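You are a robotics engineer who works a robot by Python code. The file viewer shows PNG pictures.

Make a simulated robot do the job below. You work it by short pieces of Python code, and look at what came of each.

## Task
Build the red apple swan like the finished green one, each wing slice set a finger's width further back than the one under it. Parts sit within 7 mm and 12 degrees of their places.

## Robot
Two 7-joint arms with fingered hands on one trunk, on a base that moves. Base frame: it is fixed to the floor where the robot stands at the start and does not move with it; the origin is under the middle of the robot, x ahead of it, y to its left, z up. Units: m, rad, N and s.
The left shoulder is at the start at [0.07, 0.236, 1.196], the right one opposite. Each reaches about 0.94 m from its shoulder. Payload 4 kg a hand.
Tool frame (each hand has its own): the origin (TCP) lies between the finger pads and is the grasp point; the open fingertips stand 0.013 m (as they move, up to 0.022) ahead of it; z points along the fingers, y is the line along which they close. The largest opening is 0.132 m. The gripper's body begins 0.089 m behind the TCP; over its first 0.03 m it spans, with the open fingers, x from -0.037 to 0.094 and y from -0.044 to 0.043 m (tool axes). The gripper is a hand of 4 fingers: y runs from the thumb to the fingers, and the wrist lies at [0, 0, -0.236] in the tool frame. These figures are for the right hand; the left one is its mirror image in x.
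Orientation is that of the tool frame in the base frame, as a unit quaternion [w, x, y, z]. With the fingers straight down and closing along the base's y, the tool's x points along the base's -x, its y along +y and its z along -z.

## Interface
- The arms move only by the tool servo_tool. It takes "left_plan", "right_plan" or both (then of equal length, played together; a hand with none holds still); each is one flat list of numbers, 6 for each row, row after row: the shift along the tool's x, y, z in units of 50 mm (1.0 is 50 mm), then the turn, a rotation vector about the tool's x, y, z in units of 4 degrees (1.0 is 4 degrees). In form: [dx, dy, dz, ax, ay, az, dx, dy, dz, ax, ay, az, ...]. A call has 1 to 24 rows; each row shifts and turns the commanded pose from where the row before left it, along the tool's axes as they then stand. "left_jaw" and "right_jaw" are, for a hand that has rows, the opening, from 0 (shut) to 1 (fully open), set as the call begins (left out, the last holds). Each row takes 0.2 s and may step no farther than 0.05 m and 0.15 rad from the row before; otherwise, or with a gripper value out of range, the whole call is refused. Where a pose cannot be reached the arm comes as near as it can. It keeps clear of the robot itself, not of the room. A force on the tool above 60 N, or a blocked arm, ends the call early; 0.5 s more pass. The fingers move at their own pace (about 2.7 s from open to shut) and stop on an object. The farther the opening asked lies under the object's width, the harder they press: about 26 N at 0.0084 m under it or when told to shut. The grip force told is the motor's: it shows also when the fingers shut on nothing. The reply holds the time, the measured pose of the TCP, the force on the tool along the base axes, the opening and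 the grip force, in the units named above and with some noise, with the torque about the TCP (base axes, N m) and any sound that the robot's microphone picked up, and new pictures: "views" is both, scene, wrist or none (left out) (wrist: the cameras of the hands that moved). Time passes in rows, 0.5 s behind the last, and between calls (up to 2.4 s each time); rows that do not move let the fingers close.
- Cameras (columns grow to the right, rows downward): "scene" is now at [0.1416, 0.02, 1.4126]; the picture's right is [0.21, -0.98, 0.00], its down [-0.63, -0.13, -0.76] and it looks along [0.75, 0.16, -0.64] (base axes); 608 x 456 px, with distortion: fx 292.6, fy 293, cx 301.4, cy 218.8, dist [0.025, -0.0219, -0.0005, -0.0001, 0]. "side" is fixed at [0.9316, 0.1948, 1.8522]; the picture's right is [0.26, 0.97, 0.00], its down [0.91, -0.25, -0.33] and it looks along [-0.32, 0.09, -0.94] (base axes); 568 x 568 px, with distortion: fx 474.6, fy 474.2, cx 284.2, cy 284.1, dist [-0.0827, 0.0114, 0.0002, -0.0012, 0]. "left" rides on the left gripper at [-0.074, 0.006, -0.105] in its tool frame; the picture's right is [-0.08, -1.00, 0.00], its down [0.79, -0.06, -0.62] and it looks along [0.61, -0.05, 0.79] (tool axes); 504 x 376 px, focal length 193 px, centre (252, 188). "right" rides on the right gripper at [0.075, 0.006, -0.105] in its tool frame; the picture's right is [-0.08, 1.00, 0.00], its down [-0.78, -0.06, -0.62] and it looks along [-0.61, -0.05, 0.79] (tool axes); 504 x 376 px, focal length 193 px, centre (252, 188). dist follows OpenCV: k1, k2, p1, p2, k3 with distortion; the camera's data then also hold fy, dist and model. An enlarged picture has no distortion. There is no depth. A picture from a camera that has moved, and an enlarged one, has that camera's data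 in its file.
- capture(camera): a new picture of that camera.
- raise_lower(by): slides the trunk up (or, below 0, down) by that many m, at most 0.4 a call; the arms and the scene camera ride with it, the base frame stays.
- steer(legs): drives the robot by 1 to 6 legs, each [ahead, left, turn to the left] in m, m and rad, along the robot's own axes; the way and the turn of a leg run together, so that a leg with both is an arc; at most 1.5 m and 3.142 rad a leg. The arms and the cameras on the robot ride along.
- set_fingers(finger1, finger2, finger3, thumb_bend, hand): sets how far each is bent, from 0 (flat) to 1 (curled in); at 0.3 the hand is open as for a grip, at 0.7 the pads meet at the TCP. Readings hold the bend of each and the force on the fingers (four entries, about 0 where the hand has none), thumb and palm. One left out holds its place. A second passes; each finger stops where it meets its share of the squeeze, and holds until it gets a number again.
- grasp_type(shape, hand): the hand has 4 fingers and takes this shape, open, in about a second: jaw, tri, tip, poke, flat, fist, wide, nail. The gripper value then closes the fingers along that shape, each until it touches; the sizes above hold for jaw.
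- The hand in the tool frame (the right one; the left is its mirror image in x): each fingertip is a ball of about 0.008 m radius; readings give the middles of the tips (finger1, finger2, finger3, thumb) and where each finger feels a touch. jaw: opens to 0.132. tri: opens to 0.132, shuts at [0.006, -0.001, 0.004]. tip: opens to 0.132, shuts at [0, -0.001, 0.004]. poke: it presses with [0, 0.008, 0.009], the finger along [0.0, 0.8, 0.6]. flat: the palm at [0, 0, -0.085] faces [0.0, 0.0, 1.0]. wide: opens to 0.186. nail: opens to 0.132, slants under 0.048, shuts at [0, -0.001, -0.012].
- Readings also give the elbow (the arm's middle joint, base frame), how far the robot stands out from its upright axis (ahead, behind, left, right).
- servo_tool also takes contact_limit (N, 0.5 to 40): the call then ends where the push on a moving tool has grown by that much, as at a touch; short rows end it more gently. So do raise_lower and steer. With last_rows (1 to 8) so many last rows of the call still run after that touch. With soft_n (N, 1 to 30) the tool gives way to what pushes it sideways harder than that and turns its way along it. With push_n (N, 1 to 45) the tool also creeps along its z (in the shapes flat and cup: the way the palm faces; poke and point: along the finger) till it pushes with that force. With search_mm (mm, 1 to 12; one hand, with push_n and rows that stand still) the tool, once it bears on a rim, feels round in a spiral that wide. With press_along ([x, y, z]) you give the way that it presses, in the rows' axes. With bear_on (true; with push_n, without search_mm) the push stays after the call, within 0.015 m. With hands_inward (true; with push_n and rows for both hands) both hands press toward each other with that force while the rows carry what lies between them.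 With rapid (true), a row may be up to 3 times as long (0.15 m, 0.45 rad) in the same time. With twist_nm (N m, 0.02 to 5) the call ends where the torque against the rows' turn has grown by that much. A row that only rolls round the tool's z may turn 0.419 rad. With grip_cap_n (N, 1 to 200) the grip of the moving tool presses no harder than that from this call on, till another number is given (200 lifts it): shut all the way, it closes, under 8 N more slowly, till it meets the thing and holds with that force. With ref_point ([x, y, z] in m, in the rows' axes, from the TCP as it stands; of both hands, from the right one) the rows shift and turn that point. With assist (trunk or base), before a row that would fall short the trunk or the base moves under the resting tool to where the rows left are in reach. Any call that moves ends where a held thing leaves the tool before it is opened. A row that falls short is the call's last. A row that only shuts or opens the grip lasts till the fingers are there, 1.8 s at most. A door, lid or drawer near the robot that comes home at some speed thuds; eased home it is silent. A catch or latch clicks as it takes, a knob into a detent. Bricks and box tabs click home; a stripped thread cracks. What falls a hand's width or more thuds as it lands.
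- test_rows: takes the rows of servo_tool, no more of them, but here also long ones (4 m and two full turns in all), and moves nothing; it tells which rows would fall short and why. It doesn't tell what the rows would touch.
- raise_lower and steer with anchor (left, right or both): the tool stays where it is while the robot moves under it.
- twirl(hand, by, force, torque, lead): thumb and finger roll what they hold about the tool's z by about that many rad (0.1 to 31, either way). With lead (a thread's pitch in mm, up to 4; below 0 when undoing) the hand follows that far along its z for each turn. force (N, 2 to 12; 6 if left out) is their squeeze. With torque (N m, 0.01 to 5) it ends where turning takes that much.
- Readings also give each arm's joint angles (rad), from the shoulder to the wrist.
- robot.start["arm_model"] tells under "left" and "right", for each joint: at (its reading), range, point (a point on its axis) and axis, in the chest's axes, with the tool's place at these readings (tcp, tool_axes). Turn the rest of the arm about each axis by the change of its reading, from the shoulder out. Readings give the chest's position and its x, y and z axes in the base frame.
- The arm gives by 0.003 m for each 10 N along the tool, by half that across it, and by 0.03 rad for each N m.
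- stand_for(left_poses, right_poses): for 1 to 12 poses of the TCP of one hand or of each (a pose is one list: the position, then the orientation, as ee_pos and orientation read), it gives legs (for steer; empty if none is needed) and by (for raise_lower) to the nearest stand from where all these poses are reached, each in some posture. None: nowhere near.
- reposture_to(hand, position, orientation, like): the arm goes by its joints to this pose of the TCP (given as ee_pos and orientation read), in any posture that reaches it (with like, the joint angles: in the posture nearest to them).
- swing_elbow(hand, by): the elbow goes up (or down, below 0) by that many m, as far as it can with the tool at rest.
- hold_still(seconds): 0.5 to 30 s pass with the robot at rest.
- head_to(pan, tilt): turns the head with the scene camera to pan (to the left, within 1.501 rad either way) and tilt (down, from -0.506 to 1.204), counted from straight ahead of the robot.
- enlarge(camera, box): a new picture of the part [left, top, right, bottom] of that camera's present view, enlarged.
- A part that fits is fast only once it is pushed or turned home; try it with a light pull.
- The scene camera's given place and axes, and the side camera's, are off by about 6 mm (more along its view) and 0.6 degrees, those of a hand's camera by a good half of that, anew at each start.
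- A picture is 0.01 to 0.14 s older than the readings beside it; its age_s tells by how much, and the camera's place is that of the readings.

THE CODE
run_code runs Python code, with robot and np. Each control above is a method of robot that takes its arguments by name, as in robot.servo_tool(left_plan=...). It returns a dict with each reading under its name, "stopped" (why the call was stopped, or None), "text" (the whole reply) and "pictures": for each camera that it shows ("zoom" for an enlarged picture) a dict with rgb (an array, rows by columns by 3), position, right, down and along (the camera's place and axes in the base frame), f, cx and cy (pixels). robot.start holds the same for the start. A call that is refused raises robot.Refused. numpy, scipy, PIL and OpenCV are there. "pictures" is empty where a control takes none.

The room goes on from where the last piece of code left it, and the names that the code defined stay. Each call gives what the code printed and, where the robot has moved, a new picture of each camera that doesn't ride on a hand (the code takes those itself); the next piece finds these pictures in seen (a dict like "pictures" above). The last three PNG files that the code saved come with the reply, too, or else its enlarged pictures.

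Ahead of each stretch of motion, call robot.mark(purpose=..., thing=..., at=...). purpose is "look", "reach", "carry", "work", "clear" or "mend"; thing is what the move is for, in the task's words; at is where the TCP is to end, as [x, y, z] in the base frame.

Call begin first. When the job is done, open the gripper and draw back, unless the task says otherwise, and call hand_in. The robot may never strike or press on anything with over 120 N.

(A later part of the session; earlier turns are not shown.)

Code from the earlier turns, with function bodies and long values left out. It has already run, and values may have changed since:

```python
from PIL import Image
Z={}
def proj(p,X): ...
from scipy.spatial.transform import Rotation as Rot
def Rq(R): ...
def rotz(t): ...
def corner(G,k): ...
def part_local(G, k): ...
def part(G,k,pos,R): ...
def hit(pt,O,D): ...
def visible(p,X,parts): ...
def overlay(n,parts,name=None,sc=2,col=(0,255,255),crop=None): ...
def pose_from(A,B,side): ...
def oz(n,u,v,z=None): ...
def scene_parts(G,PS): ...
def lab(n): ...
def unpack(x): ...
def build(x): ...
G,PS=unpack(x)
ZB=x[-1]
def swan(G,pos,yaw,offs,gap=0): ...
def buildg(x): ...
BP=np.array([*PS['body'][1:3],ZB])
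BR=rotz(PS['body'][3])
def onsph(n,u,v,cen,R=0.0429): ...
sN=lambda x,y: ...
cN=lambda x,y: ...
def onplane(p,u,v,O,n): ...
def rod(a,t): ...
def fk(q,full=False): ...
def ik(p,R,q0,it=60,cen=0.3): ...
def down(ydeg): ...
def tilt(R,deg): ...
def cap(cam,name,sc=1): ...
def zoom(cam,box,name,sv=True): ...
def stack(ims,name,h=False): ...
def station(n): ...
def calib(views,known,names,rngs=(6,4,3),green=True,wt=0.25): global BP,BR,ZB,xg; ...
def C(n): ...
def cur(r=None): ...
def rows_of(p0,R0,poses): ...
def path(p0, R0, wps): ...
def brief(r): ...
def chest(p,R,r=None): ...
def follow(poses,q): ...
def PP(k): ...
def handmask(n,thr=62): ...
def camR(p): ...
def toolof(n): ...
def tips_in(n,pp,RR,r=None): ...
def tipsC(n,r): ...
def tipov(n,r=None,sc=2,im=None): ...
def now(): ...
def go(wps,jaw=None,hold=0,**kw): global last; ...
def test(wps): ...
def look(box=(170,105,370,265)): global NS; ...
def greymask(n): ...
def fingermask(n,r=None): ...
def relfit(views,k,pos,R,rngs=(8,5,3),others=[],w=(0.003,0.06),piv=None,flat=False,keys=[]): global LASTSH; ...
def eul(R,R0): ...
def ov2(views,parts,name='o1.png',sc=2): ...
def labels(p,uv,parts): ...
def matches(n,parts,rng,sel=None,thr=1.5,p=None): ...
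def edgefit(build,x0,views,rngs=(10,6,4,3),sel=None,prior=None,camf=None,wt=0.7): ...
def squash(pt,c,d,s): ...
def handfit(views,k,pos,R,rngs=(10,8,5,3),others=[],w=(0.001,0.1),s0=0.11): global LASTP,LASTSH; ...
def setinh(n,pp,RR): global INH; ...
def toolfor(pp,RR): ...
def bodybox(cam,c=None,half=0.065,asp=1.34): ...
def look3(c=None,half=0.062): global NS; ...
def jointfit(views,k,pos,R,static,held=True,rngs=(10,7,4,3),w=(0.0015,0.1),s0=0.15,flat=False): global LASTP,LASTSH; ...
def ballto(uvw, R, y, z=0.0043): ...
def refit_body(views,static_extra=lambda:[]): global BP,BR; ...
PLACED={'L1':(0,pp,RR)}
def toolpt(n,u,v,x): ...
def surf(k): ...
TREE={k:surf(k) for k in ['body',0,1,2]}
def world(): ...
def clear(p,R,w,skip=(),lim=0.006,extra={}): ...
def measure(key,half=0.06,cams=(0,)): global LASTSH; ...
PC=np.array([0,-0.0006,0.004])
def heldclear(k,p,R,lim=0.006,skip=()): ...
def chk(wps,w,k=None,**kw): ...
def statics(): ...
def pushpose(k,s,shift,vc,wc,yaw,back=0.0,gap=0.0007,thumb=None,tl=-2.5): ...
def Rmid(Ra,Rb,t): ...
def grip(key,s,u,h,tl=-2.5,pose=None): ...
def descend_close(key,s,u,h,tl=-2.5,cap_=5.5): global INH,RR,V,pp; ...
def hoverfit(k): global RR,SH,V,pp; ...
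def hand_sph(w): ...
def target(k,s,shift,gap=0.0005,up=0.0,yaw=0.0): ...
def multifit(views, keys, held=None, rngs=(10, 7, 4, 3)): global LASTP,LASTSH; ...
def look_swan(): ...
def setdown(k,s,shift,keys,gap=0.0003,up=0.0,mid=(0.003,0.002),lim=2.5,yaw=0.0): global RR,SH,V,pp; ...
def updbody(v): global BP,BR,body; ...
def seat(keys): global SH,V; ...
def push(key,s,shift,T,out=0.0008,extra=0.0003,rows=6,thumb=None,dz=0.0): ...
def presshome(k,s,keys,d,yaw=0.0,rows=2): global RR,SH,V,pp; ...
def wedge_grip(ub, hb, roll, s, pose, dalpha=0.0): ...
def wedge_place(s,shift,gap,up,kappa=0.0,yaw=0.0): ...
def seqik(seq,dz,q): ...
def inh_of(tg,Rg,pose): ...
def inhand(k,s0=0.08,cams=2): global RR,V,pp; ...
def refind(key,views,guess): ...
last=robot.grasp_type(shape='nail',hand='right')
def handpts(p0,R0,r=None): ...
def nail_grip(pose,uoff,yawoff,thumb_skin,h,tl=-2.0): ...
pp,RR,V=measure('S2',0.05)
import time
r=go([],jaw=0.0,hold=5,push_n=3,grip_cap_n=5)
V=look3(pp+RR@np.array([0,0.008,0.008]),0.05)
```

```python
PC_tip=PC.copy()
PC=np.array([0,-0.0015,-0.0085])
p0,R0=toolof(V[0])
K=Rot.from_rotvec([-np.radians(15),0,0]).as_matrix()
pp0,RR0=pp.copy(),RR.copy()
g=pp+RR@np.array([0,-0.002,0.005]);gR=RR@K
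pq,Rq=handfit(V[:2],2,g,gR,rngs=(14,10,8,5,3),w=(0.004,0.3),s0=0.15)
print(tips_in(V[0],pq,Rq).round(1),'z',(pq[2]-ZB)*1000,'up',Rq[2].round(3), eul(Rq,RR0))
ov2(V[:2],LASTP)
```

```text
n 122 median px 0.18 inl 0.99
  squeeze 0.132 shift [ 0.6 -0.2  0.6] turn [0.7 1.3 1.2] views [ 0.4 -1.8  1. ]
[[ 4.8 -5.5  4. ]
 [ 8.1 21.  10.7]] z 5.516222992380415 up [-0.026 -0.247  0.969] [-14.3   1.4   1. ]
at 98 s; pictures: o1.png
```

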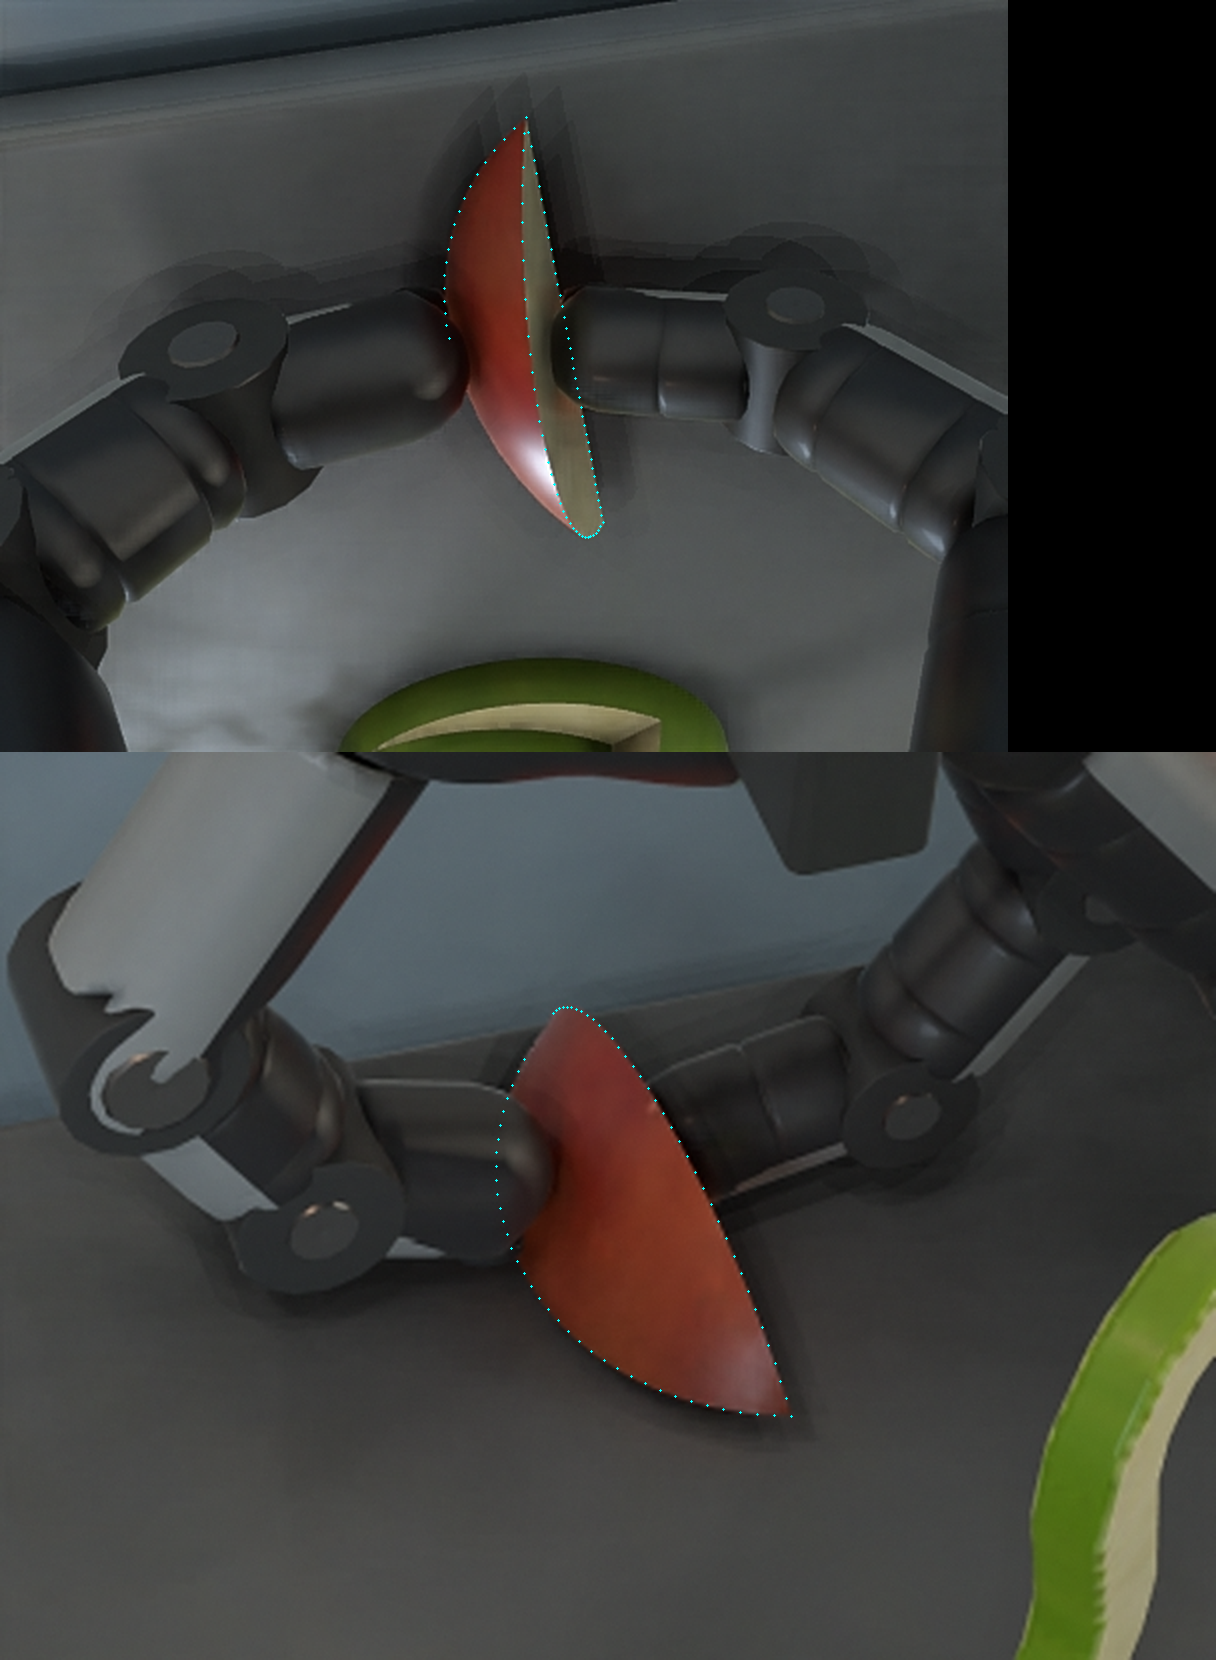

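```python
pp,RR=pq,Rq;setinh(V[0],pp,RR)
p1,R1=now()
robot.mark(purpose='carry',thing='small red wing slice',at=[float(x) for x in (BP+BR@np.array([-0.04,-0.026,0.04])).round(3)])
go([(p1+[0,0,0.010],R1,2)])
inhand(2,s0=0.13)
print(last['right_touch'] if 'right_touch' in last else '')
```

```text
t 98.7 stop None p [0.8448 0.0504 0.841 ] yaw 275.6 z [ 0.0061 -0.0437 -0.999 ] F [0.2, 0.4, -0.1] w 0.0076 gf 5.1
  tips [0.0002, 0.0103, -0.0114] [0.0002, -0.0151, -0.0123] ff [0.0, 3.2, 0.0, 0.0, 2.8, 0.0] q [1.85, 0.738, -2.222, 1.358, -1.187, 0.264, -2.321]
   ["right joints allow a turn about the tool's z of: [5.411, -0.698]"] ['right_touch: [-, [-0.0004, 0.0033, -0.0071], -, [-0.0005, -0.0081, -0.0059]]']
  err mm [-0.4  1.2 -2.2] deg [0.61 0.09 0.17]
  n 126 median px 0.13 inl 0.98
  squeeze 0.128 shift [ 0.2  0.3 -2.2] turn [-15.5   0.8   0.3] views [ 0.1 -1.5  0.8]
[[4.7, -5.0, 2.8], [7.3, 17.0, 15.1]] z 13.3 up [-0.041 -0.488  0.872]
[None, [-0.0004, 0.0033, -0.0071], None, [-0.0005, -0.0081, -0.0059]]
at 99 s; pictures: scene, side, o1.png
```

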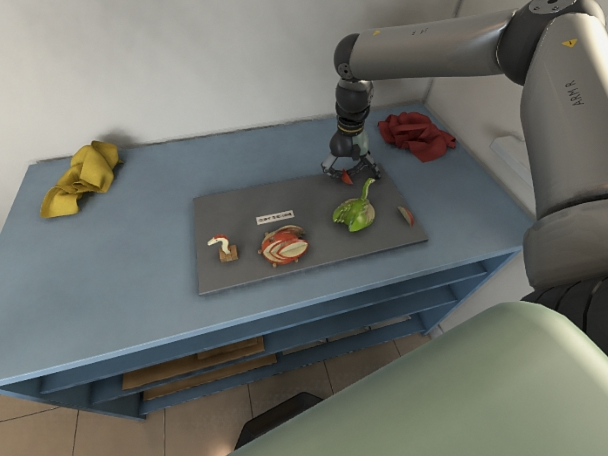

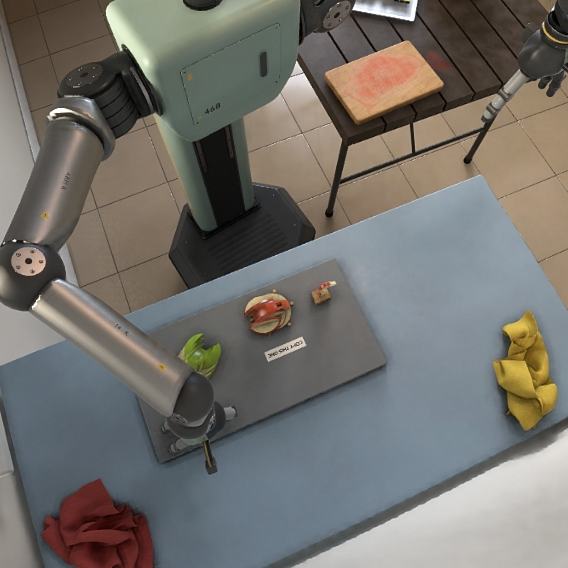

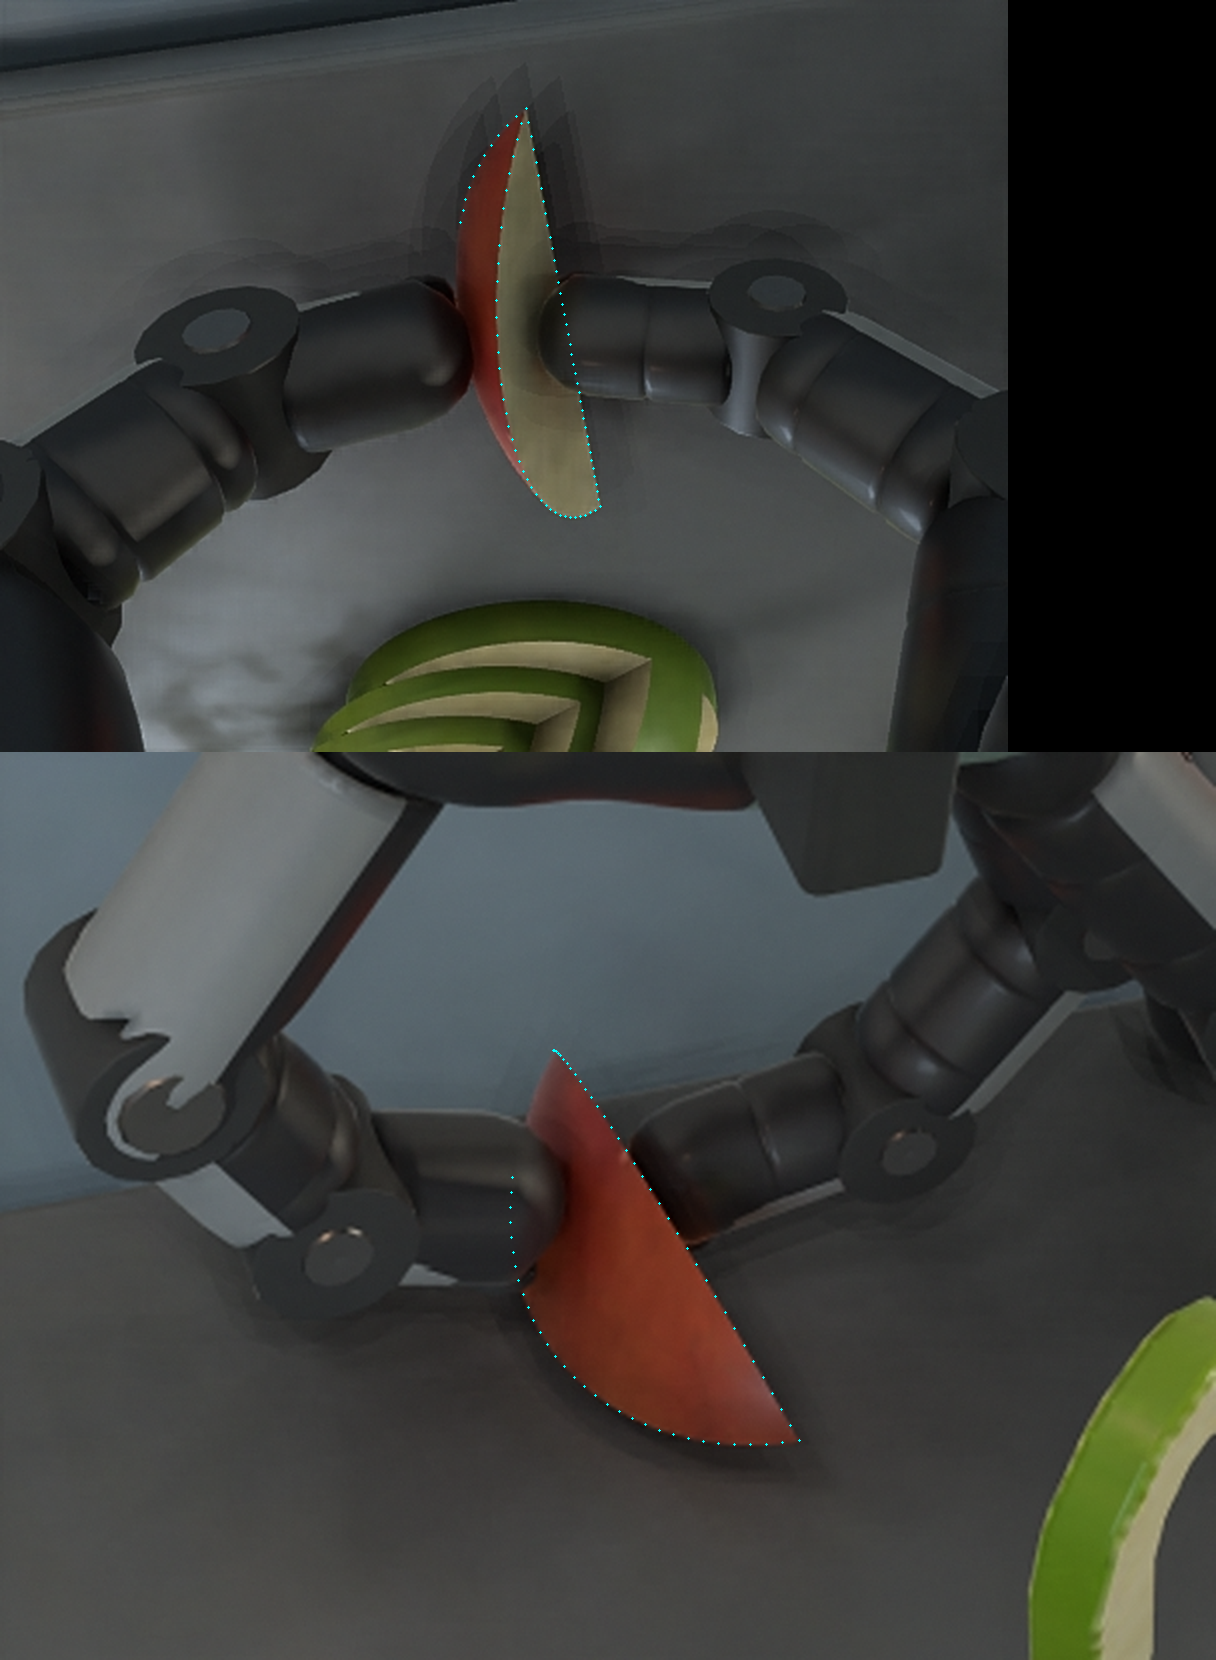

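```python
last=robot.hold_still(seconds=1.5);brief(last)
inhand(2,s0=0.13)
```

```text
t 100.2 stop None p [0.8449 0.0507 0.841 ] yaw 275.7 z [ 0.0041 -0.0418 -0.9991] F [0.2, 0.0, -0.6] w 0.0069 gf 5.3
  tips [0.0002, 0.0103, -0.0114] [0.0002, -0.0151, -0.0123] ff [0.1, 4.2, 0.1, 0.0, 3.6, 0.0] q [1.848, 0.738, -2.222, 1.358, -1.187, 0.264, -2.32]
   [] ['right_touch: [-, [-0.0016, 0.0035, -0.0071], -, [0.0005, -0.0083, -0.0072]]']
  n 126 median px 0.1 inl 0.99
  squeeze 0.143 shift [-0.1 -0.  -0.4] turn [-1.7  0.3 -0.5] views [ 0.1 -1.5  0.7]
[[4.9, -4.9, 2.8], [7.2, 16.8, 15.8]] z 13.3 up [-0.041 -0.513  0.858]
at 100 s; pictures: scene, side, o1.png
```

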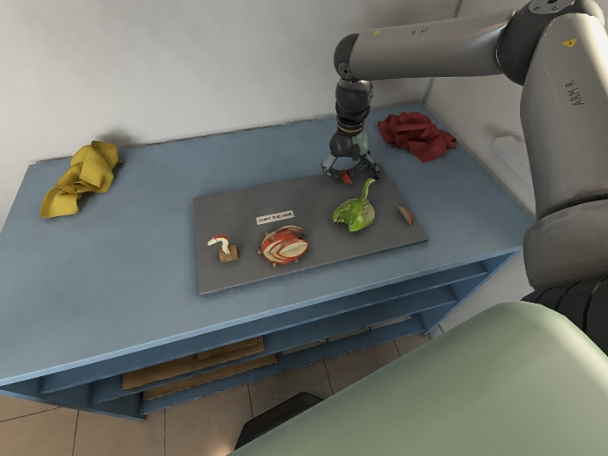

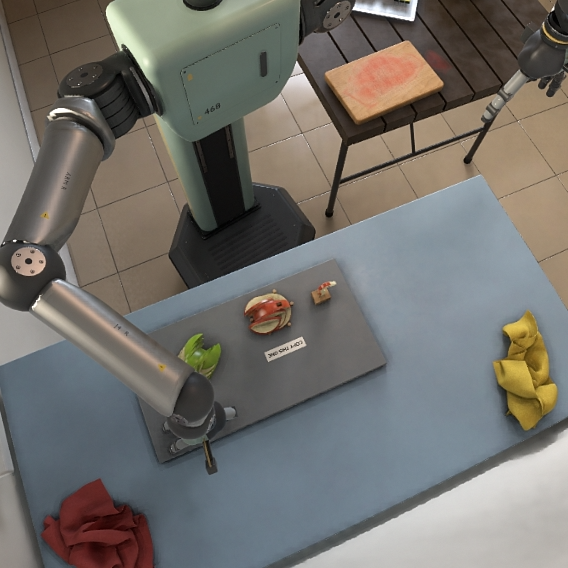

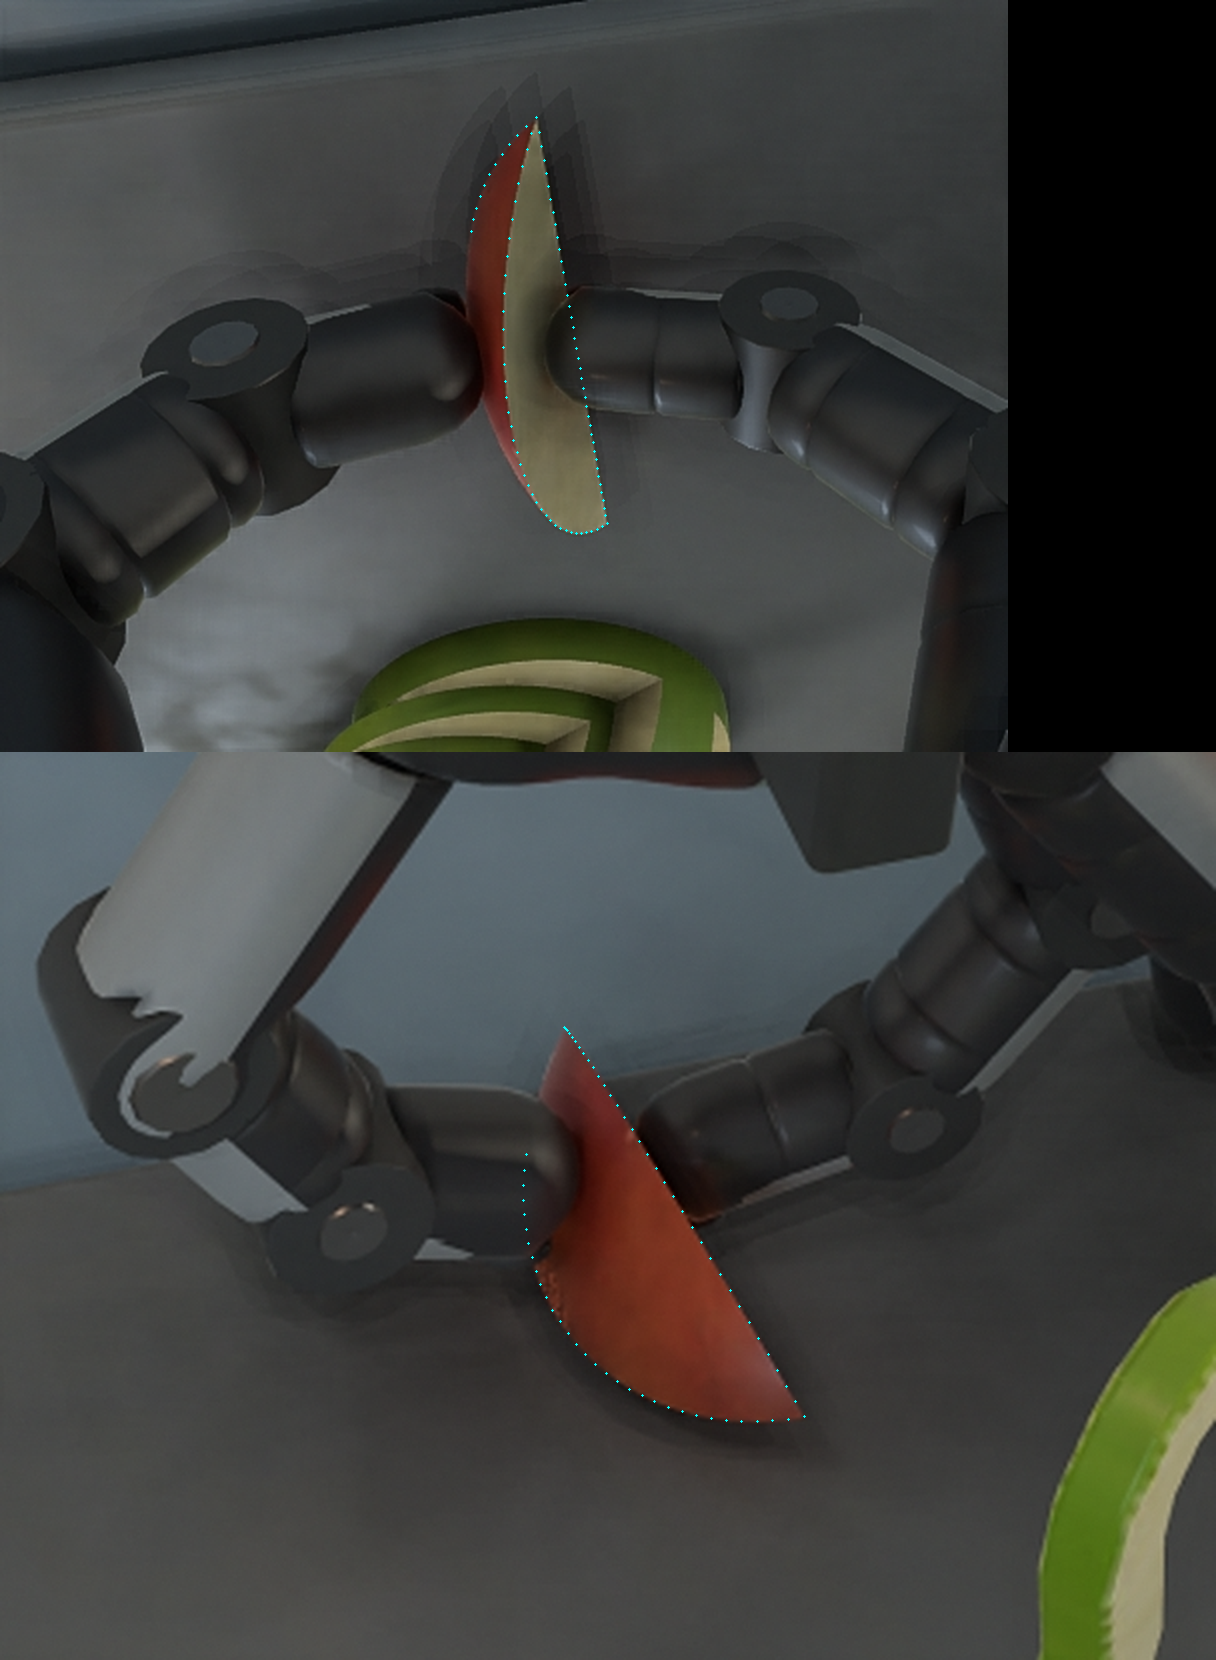

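```python
p=cap('left','l_full',2)
pr=cap('right','r_full',2)
T=tipsC('r_full',last)
uv=proj(C('r_full'),T);print(uv)
c=uv[[1,3]].mean(0)
zoom('right',[c[0]-42,c[1]-34,c[0]+42,c[1]+29],'r_nail',False)
im=np.clip((Z['r_nail']['rgb']/255.)**0.55*1.3,0,1)*255
Image.fromarray(im.astype('uint8')).resize((1260,940),Image.LANCZOS).save('r_nail.png')
```

```text
[[395.3911 128.4859]
 [265.1357 184.6603]
 [372.2103 193.4157]
 [221.602  188.3767]]
at 100 s; pictures: l_full.png, r_full.png, r_nail.png
```

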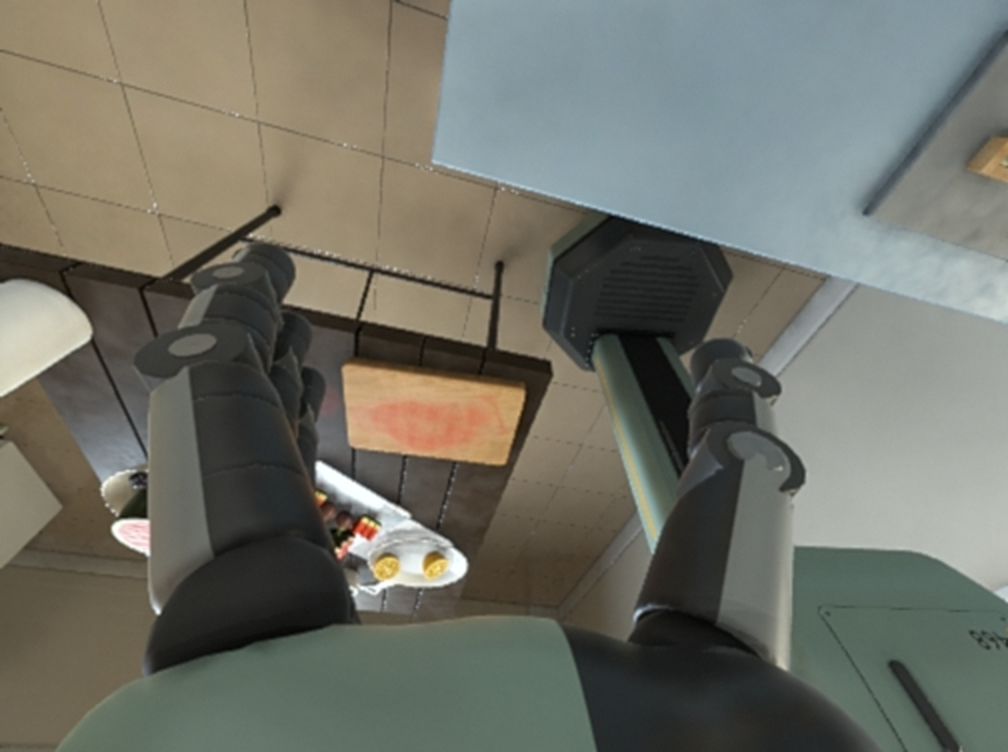

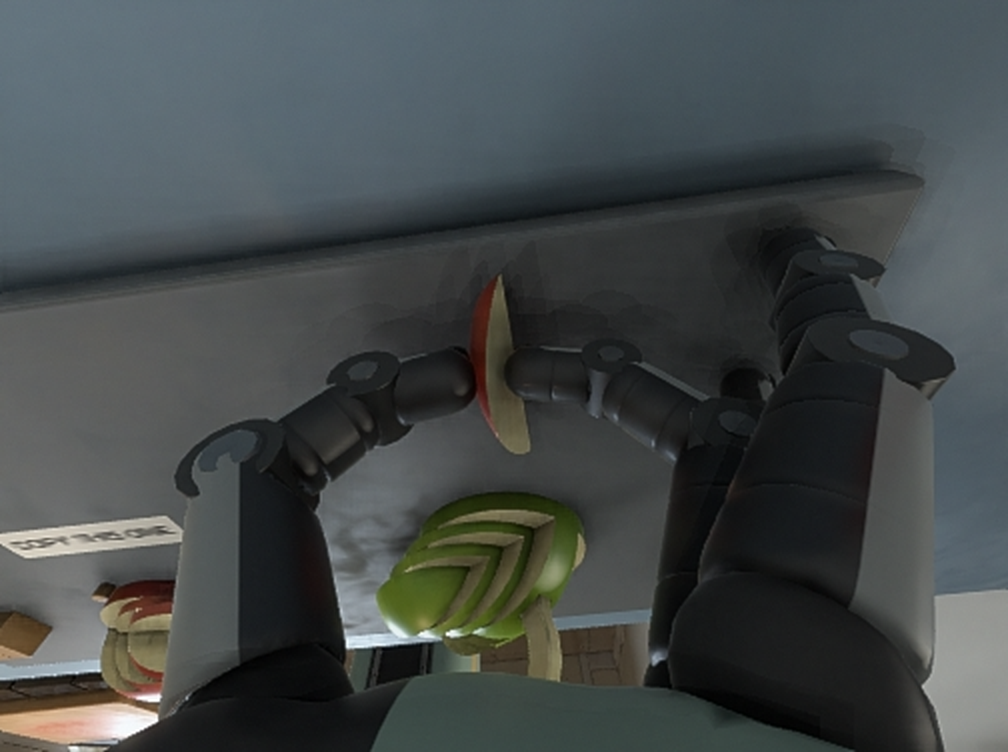

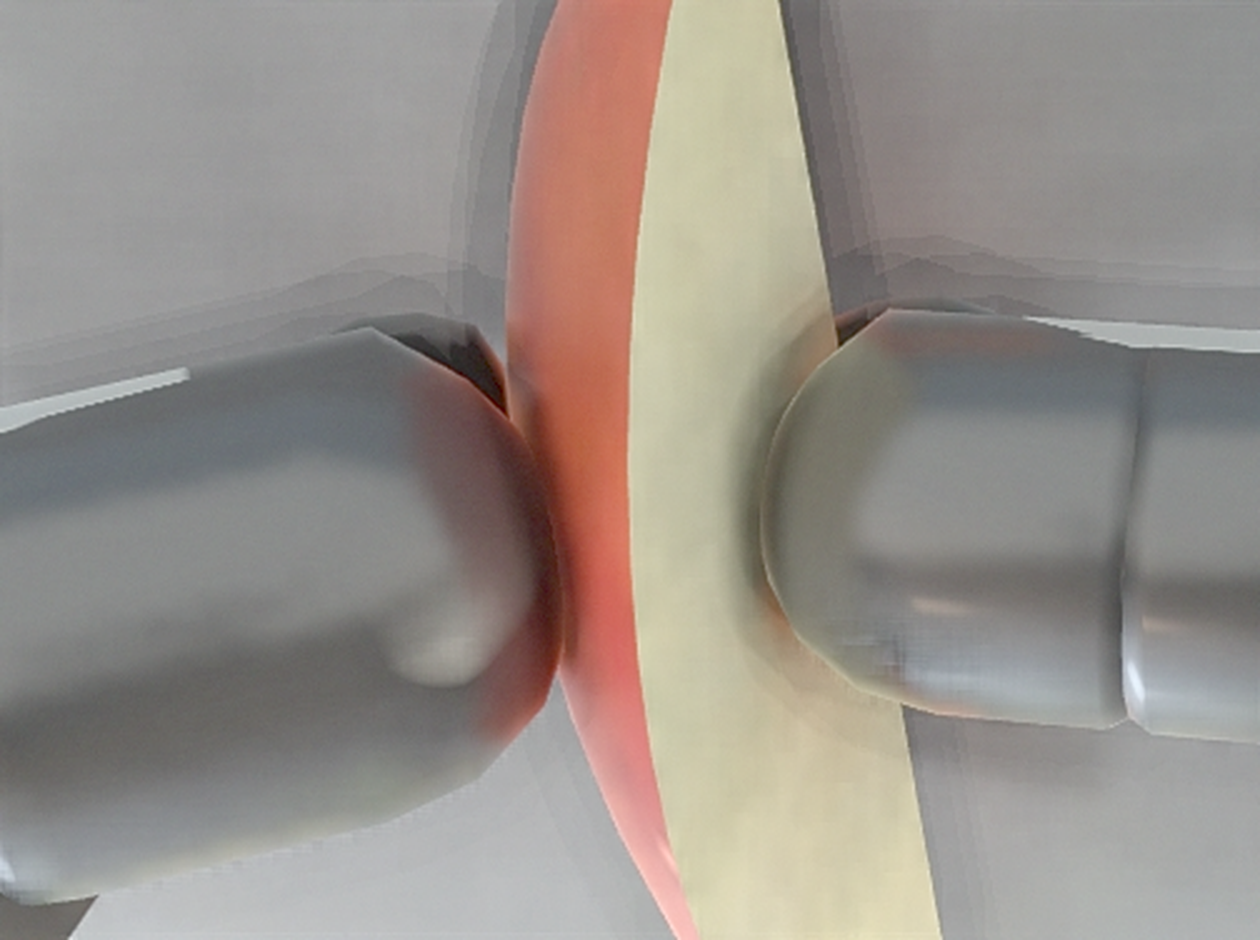

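```python
p=C('r_full');p0,R0=toolof('r_full')
def toolray(u,v,x):
    d=np.array(p['along'])+np.array(p['right'])*(u-p['cx'])/p['f']+np.array(p['down'])*(v-p['cy'])/p['f'];d=R0.T@d;o=R0.T@(np.array(p['position'])-p0);t=(x-o[0])/d[0];return (o+t*d)*1000
for nm,uv in [('f hub',(608,354)),('t hub',(360,372)),('f hub2',(737,423)),('t hub2',(232,452))]:
    print(nm,[toolray(uv[0]/2,uv[1]/2,x).round(1) for x in(0.008,0.010,0.012)])
print(TREE.keys() if hasattr(TREE,'keys') else len(TREE))
```

```text
f hub [array([  8. ,  30.7, -17.1]), array([ 10. ,  30. , -19.9]), array([ 12. ,  29.2, -22.6])]
t hub [array([  8. , -35.7, -18. ]), array([ 10. , -34.3, -20.7]), array([ 12. , -32.8, -23.4])]
f hub2 [array([  8. ,  51.3, -44.1]), array([ 10. ,  49.9, -46. ]), array([ 12. ,  48.5, -47.9])]
t hub2 [array([  8. , -56.4, -44.4]), array([ 10. , -54.3, -46.3]), array([ 12. , -52.1, -48.1])]
dict_keys(['body', 0, 1, 2])
at 100 s; pictures: none, as the robot has not moved
```

```python
def nail_sph(w):
    d=(w-0.007)/2;F=np.array([0,0.0103+d,-0.0114]);T=np.array([0,-0.0151-d*0.85,-0.0123]);out=[]
    for nm,ch,rs in [('f',[F,np.array([0,.030+d*.85,-.0199]),np.array([0,.050+d*.4,-.046]),np.array([0,.03,-.085])],[8.2,8,9.3,11]),
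                     ('t',[T,np.array([0,-.035-d*.75,-.0195]),np.array([0,-.054-d*.4,-.046]),np.array([0,-.03,-.085])],[9.3,9.3,11,12]),
                     ('s1',[np.array(a)/1000 for a in ([23,93,-5],[23,82,-25],[23,62,-50],[23,30,-85])],[9,8.5,9.5,11]),('s3',[np.array(a)/1000 for a in ([-23,93,-5],[-23,82,-25],[-23,62,-50],[-23,30,-85])],[9,8.5,9.5,11])]:
        for i in range(3):
            for s in np.linspace(0,1,8,endpoint=False): out.append((nm+('tip' if i==0 and s==0 else 'lnk'),ch[i]+(ch[i+1]-ch[i])*s,(rs[i]+(rs[i+1]-rs[i])*s)/1000))
            if i: out+=[(nm+'knk',ch[i]+[x,0,0],rs[i]/1000) for x in(-.0035,.0035)]
    for x in(-.004,0,.004):
        out+=[('fnail',F+[x,y,z],0.0006) for y,z in((0.004,0.007),(0,0.009),(-0.0055,0.0088))]+[('tnail',T+[x,y,z],0.0006) for y,z in((-0.004,0.008),(0,0.010),(0.0055,0.0098))]
    out+=[('palm',np.array([0,0,-.125]),.046),('cam',np.array([.078,.006,-.11]),.022)]
    return [o[0] for o in out],np.array([o[1] for o in out]),np.array([o[2] for o in out])
hand_sph_tip=hand_sph;hand_sph=nail_sph
LOOSE=['S1']
def relpose(mkey,s,delta,gap,h,phi,yaw=0.0,theta=0.0):
    # wedge over middle slice mkey: delta behind its middle, corner gap off its wall and h over its floor, rolled phi rim down
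    k,a,b=PLACED[mkey];p=a+b@np.array([-s*delta,0.005+gap,0.005+h])
    return p,b@rotz(np.radians(yaw*s))@Rot.from_rotvec([0,np.radians(theta*s),0]).as_matrix()@Rot.from_rotvec([-np.radians(phi),0,0]).as_matrix()
def report(mkey,s,*a,**k):
    p,R=toolfor(*relpose(mkey,s,*a,**k));print(a,k,'tilt',np.degrees(np.arcsin(R[2,1])).round(1),'\n   shut',clear(p,R,0.007,lim=0.005),'\n   open',clear(p,R,0.017,lim=0.005),'\n   held',heldclear(2,p,R));return p,R
for args in [(0.013,0.003,0.018,43),(0.014,0.004,0.018,43),(0.014,0.004,0.017,45),(0.015,0.004,0.016,45),(0.014,0.005,0.016,45),(0.016,0.004,0.015,45),(0.014,0.004,0.019,35)]:
    report('M2',-1,*args)
```

```text
(0.013, 0.003, 0.018, 43) {} tilt 14.1 
   shut {'L2': ('fnail', np.float64(4.6)), 'M2': ('ftip', np.float64(-0.8))} 
   open {'L2': ('fnail', np.float64(2.6)), 'M2': ('ftip', np.float64(-1.6))} 
   held {'M2': np.float64(3.0)}
(0.014, 0.004, 0.018, 43) {} tilt 14.1 
   shut {'M2': ('fnail', np.float64(-0.3))} 
   open {'L2': ('fnail', np.float64(3.6)), 'M2': ('ftip', np.float64(-1.0))} 
   held {'M2': np.float64(4.0)}
(0.014, 0.004, 0.017, 45) {} tilt 16.1 
   shut {'M2': ('ftip', np.float64(-0.8))} 
   open {'L2': ('fnail', np.float64(3.1)), 'M2': ('ftip', np.float64(-1.6))} 
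   held {'M2': np.float64(3.4)}
(0.015, 0.004, 0.016, 45) {} tilt 16.1 
   shut {'L2': ('fnail', np.float64(4.9)), 'M2': ('ftip', np.float64(-1.2))} 
   open {'L2': ('fnail', np.float64(2.9)), 'M2': ('ftip', np.float64(-2.1))} 
   held {'M2': np.float64(2.4)}
(0.014, 0.005, 0.016, 45) {} tilt 16.1 
   shut {'M2': ('ftip', np.float64(-1.1))} 
   open {'L2': ('fnail', np.float64(3.2)), 'M2': ('ftip', np.float64(-2.1))} 
   held {'M2': np.float64(2.5)}
(0.016, 0.004, 0.015, 45) {} tilt 16.1 
   shut {'L2': ('fnail', np.float64(4.7)), 'M2': ('ftip', np.float64(-1.6))} 
   open {'L2': ('fnail', np.float64(2.8)), 'M2': ('ftip', np.float64(-2.5))} 
   held {'M2': np.float64(1.5)}
(0.014, 0.004, 0.019, 35) {} tilt 6.1 
   shut {'M2': ('fnail', np.float64(-0.1))} 
   open {'L2': ('fnail', np.float64(3.8)), 'M2': ('ftip', np.float64(-1.2))} 
   held {'M2': np.float64(4.0)}
at 100 s; pictures: none, as the robot has not moved
```

```python
def wedge_sd(P,Rr=42.6):
    # P (...,2) in wedge frame mm -> signed distance, outward normal
    y,z=P[...,0],P[...,1];e=np.sqrt(Rr**2-361)-19
    cy=np.clip(y,0,e);cz=np.clip(z,0,e)
    ang=np.clip(np.arctan2(z+19,y+19),np.arcsin(19/Rr),np.arccos(19/Rr))
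    Q=np.stack([np.stack([cy,0*y],-1),np.stack([0*y,cz],-1),np.stack([Rr*np.cos(ang)-19,Rr*np.sin(ang)-19],-1)],0)
    D=P-Q;d=np.linalg.norm(D,axis=-1);i=d.argmin(0);dm=np.take_along_axis(d,i[None],0)[0];Dm=np.take_along_axis(D,i[None,...,None],0)[0]
    ins=(y>0)&(z>0)&((y+19)**2+(z+19)**2<Rr**2);sg=np.where(ins,-1,1)
    return dm*sg,Dm/(dm[...,None]+1e-9)*sg[...,None]
def sim2d(prm,T0=0.12,T1=0.45,dt=1e-4):
    # prm columns: tilt(deg, finger up), ball v, ball w, mu_pad, mu_slice, nail reach, speed(mm/s a side), open(mm a side), floor edge
    prm=np.array(prm,float);n=len(prm);tl=np.radians(prm[:,0]);mp,ms,nr,sp,op,edge=prm[:,3:9].T
    eo=np.stack([np.cos(tl),-np.sin(tl)],-1);eu=np.stack([np.sin(tl),np.cos(tl)],-1);F0=prm[:,1:3]
    rot=lambda a,v:np.stack([np.cos(a)*v[...,0]-np.sin(a)*v[...,1],np.sin(a)*v[...,0]+np.cos(a)*v[...,1]],-1)
    a=-(tl+np.radians(28.6));com=np.array([6.2,6.2]);X=F0+rot(a,np.tile(com-np.array([-4.9,2.8]),(n,1)));V_=np.zeros((n,2));om=np.zeros(n);k2=38.;g=9810.
    loc=np.zeros((n,10,2));rad=np.array([8.2,9.2]+[.7]*7+[0.]);isT=np.array([0,1,0,0,0,0,1,1,1,0]);mov=np.array([1.]*9+[0])
    loc[:,1]=[25.4,0.9]
    for j,f in enumerate([1,.75,.5,.25]): loc[:,2+j,0]=nr*f;loc[:,2+j,1]=-8.6
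    for j,f in enumerate([1,.7,.4]): loc[:,6+j,0]=25.4-nr*f;loc[:,6+j,1]=0.9-9.6
    Cs=F0[:,None]+loc[...,:1]*eo[:,None]+loc[...,1:]*eu[:,None];Cs[:,9]=np.stack([edge,19+0*edge],-1)
    dirs=(np.where(isT,1,-1)*mov)[None,:,None]*eo[:,None]
    mu=np.concatenate([np.tile(mp[:,None],(1,9)),np.tile(ms[:,None],(1,7))],1);e=19.1
    vs=np.array([[0,0],[e,0],[0,e]])-com;kk=1.3e5;cc=500.;hist=[];ft=np.zeros((n,16))
    for it in range(int((T0+T1)/dt)):
        t=it*dt-T0;o=np.clip(t*sp,0,op);vo=np.where((t>0)&(o<op),sp,0)
        Cn=Cs+dirs*o[:,None,None];Vn=dirs*vo[:,None,None]
        d,nn=wedge_sd(rot(-a[:,None],Cn-X[:,None])+com);nn=-rot(a[:,None],nn);pen=rad-d;P=Cn+nn*(rad-pen/2)[...,None]
        W=X[:,None]+rot(a[:,None],np.tile(vs,(n,1,1)))
        pf=np.where((W[...,0]<edge[:,None])&(W[...,1]>16),19-W[...,1],-1);pw=np.where((W[...,1]<37.5),19-W[...,0],-1)
        P=np.concatenate([P,W,W],1);pen=np.concatenate([pen,pf,pw],1);nn=np.concatenate([nn,np.tile([0,1.],(n,3,1)),np.tile([1.,0],(n,3,1))],1);Vn=np.concatenate([Vn,np.zeros((n,6,2))],1)
        r=P-X[:,None];vr=V_[:,None]+om[:,None,None]*np.stack([-r[...,1],r[...,0]],-1)-Vn;tt=np.stack([-nn[...,1],nn[...,0]],-1)
        vn=(vr*nn).sum(-1);vt=(vr*tt).sum(-1);N=np.where(pen>0,np.maximum(kk*pen-cc*vn,0),0)
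        Ft=np.clip(-1200*vt,-mu*N,mu*N)
        F=N[...,None]*nn+Ft[...,None]*tt;V_+=dt*(F.sum(1)-[0,g]);om+=dt*(r[...,0]*F[...,1]-r[...,1]*F[...,0]).sum(1)/k2
        V_=np.clip(V_,-2000,2000);X=X+dt*V_;a=a+dt*om;X[:,1]=np.maximum(X[:,1],-20)
        if it%50==0: c=X+rot(a,np.tile(-com,(n,1)));hist.append(np.column_stack([np.full(n,t),c,-np.degrees(a)]))
    return np.array(hist)
t0=time.time()
prm=[(2.4,22,44,mp,0.6,nr,25,6,36.5) for mp in(0.5,0.8,1.2) for nr in(5,6,7)]
H=sim2d(prm);print(time.time()-t0)
i0=np.argmin(abs(H[:,0,0]))
for j,p_ in enumerate(prm): print(p_[3:6],'held',H[i0,j,1:].round(1),'max roll',H[:,j,3].max().round(),'end',H[-1,j,1:].round(1))
print(H[::3,4].round(2))
```

```text
2.8670952320098877
(0.5, 0.6, 5) held [25.2 35.9 34.2] max roll 65.0 end [19.  32.6 45.6]
(0.5, 0.6, 6) held [24.9 36.6 35.5] max roll 73.0 end [26.  37.1 72.5]
(0.5, 0.6, 7) held [24.7 37.3 37.4] max roll 71.0 end [26.1 37.  71. ]
(0.8, 0.6, 5) held [25.2 35.9 33.5] max roll 73.0 end [25.9 37.2 73.2]
(0.8, 0.6, 6) held [24.9 36.6 35.4] max roll 76.0 end [25.8 37.5 75.9]
(0.8, 0.6, 7) held [24.7 37.3 37.4] max roll 75.0 end [25.8 37.4 75.4]
(1.2, 0.6, 5) held [25.2 35.9 32.4] max roll 74.0 end [25.9 37.2 73.5]
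(1.2, 0.6, 6) held [24.9 36.6 35.4] max roll 78.0 end [25.7 37.6 78.3]
(1.2, 0.6, 7) held [24.7 37.3 37.4] max roll 80.0 end [25.7 37.8 80.4]
[[-0.12 24.76 39.07 30.99]
 [-0.1  24.79 37.28 27.59]
 [-0.09 24.78 36.82 28.79]
 [-0.07 24.82 36.69 30.52]
 [-0.06 24.86 36.65 32.03]
 [-0.04 24.88 36.62 33.22]
 [-0.03 24.9  36.61 34.15]
 [-0.01 24.91 36.6  34.88]
 [ 0.   24.92 36.59 35.44]
 [ 0.02 24.9  36.59 36.02]
 [ 0.03 24.99 36.49 36.01]
 [ 0.05 24.99 36.53 36.58]
 [ 0.06 24.97 36.69 37.65]
 [ 0.08 24.95 36.88 42.46]
 [ 0.09 24.79 36.98 50.99]
 [ 0.11 24.59 37.08 56.73]
 [ 0.12 24.38 37.13 61.81]
 [ 0.14 24.16 37.13 66.19]
 [ 0.15 24.03 36.86 69.73]
 [ 0.17 24.18 36.9  70.25]
 [ 0.18 24.57 37.04 71.55]
 [ 0.2  24.88 37.15 72.52]
 [ 0.21 25.18 37.24 73.48]
 [ 0.23 25.49 37.33 74.47]
 [ 0.24 25.8  37.42 75.49]
 [ 0.26 25.8  37.42 75.51]
 [ 0.27 25.8  37.42 75.54]
 [ 0.29 25.8  37.43 75.57]
 [ 0.3  25.8  37.43 75.6 ]
 [ 0.32 25.79 37.43 75.63]
 [ 0.33 25.79 37.43 75.66]
 [ 0.34 25.79 37.44 75.69]
 [ 0.36 25.79 37.44 75.72]
 [ 0.38 25.79 37.44 75.76]
 [ 0.39 25.79 37.44 75.79]
 [ 0.4  25.79 37.45 75.82]
 [ 0.42 25.79 37.45 75.85]
 [ 0.44 25.78 37.45 75.88]]
at 100 s; pictures: none, as the robot has not moved
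```

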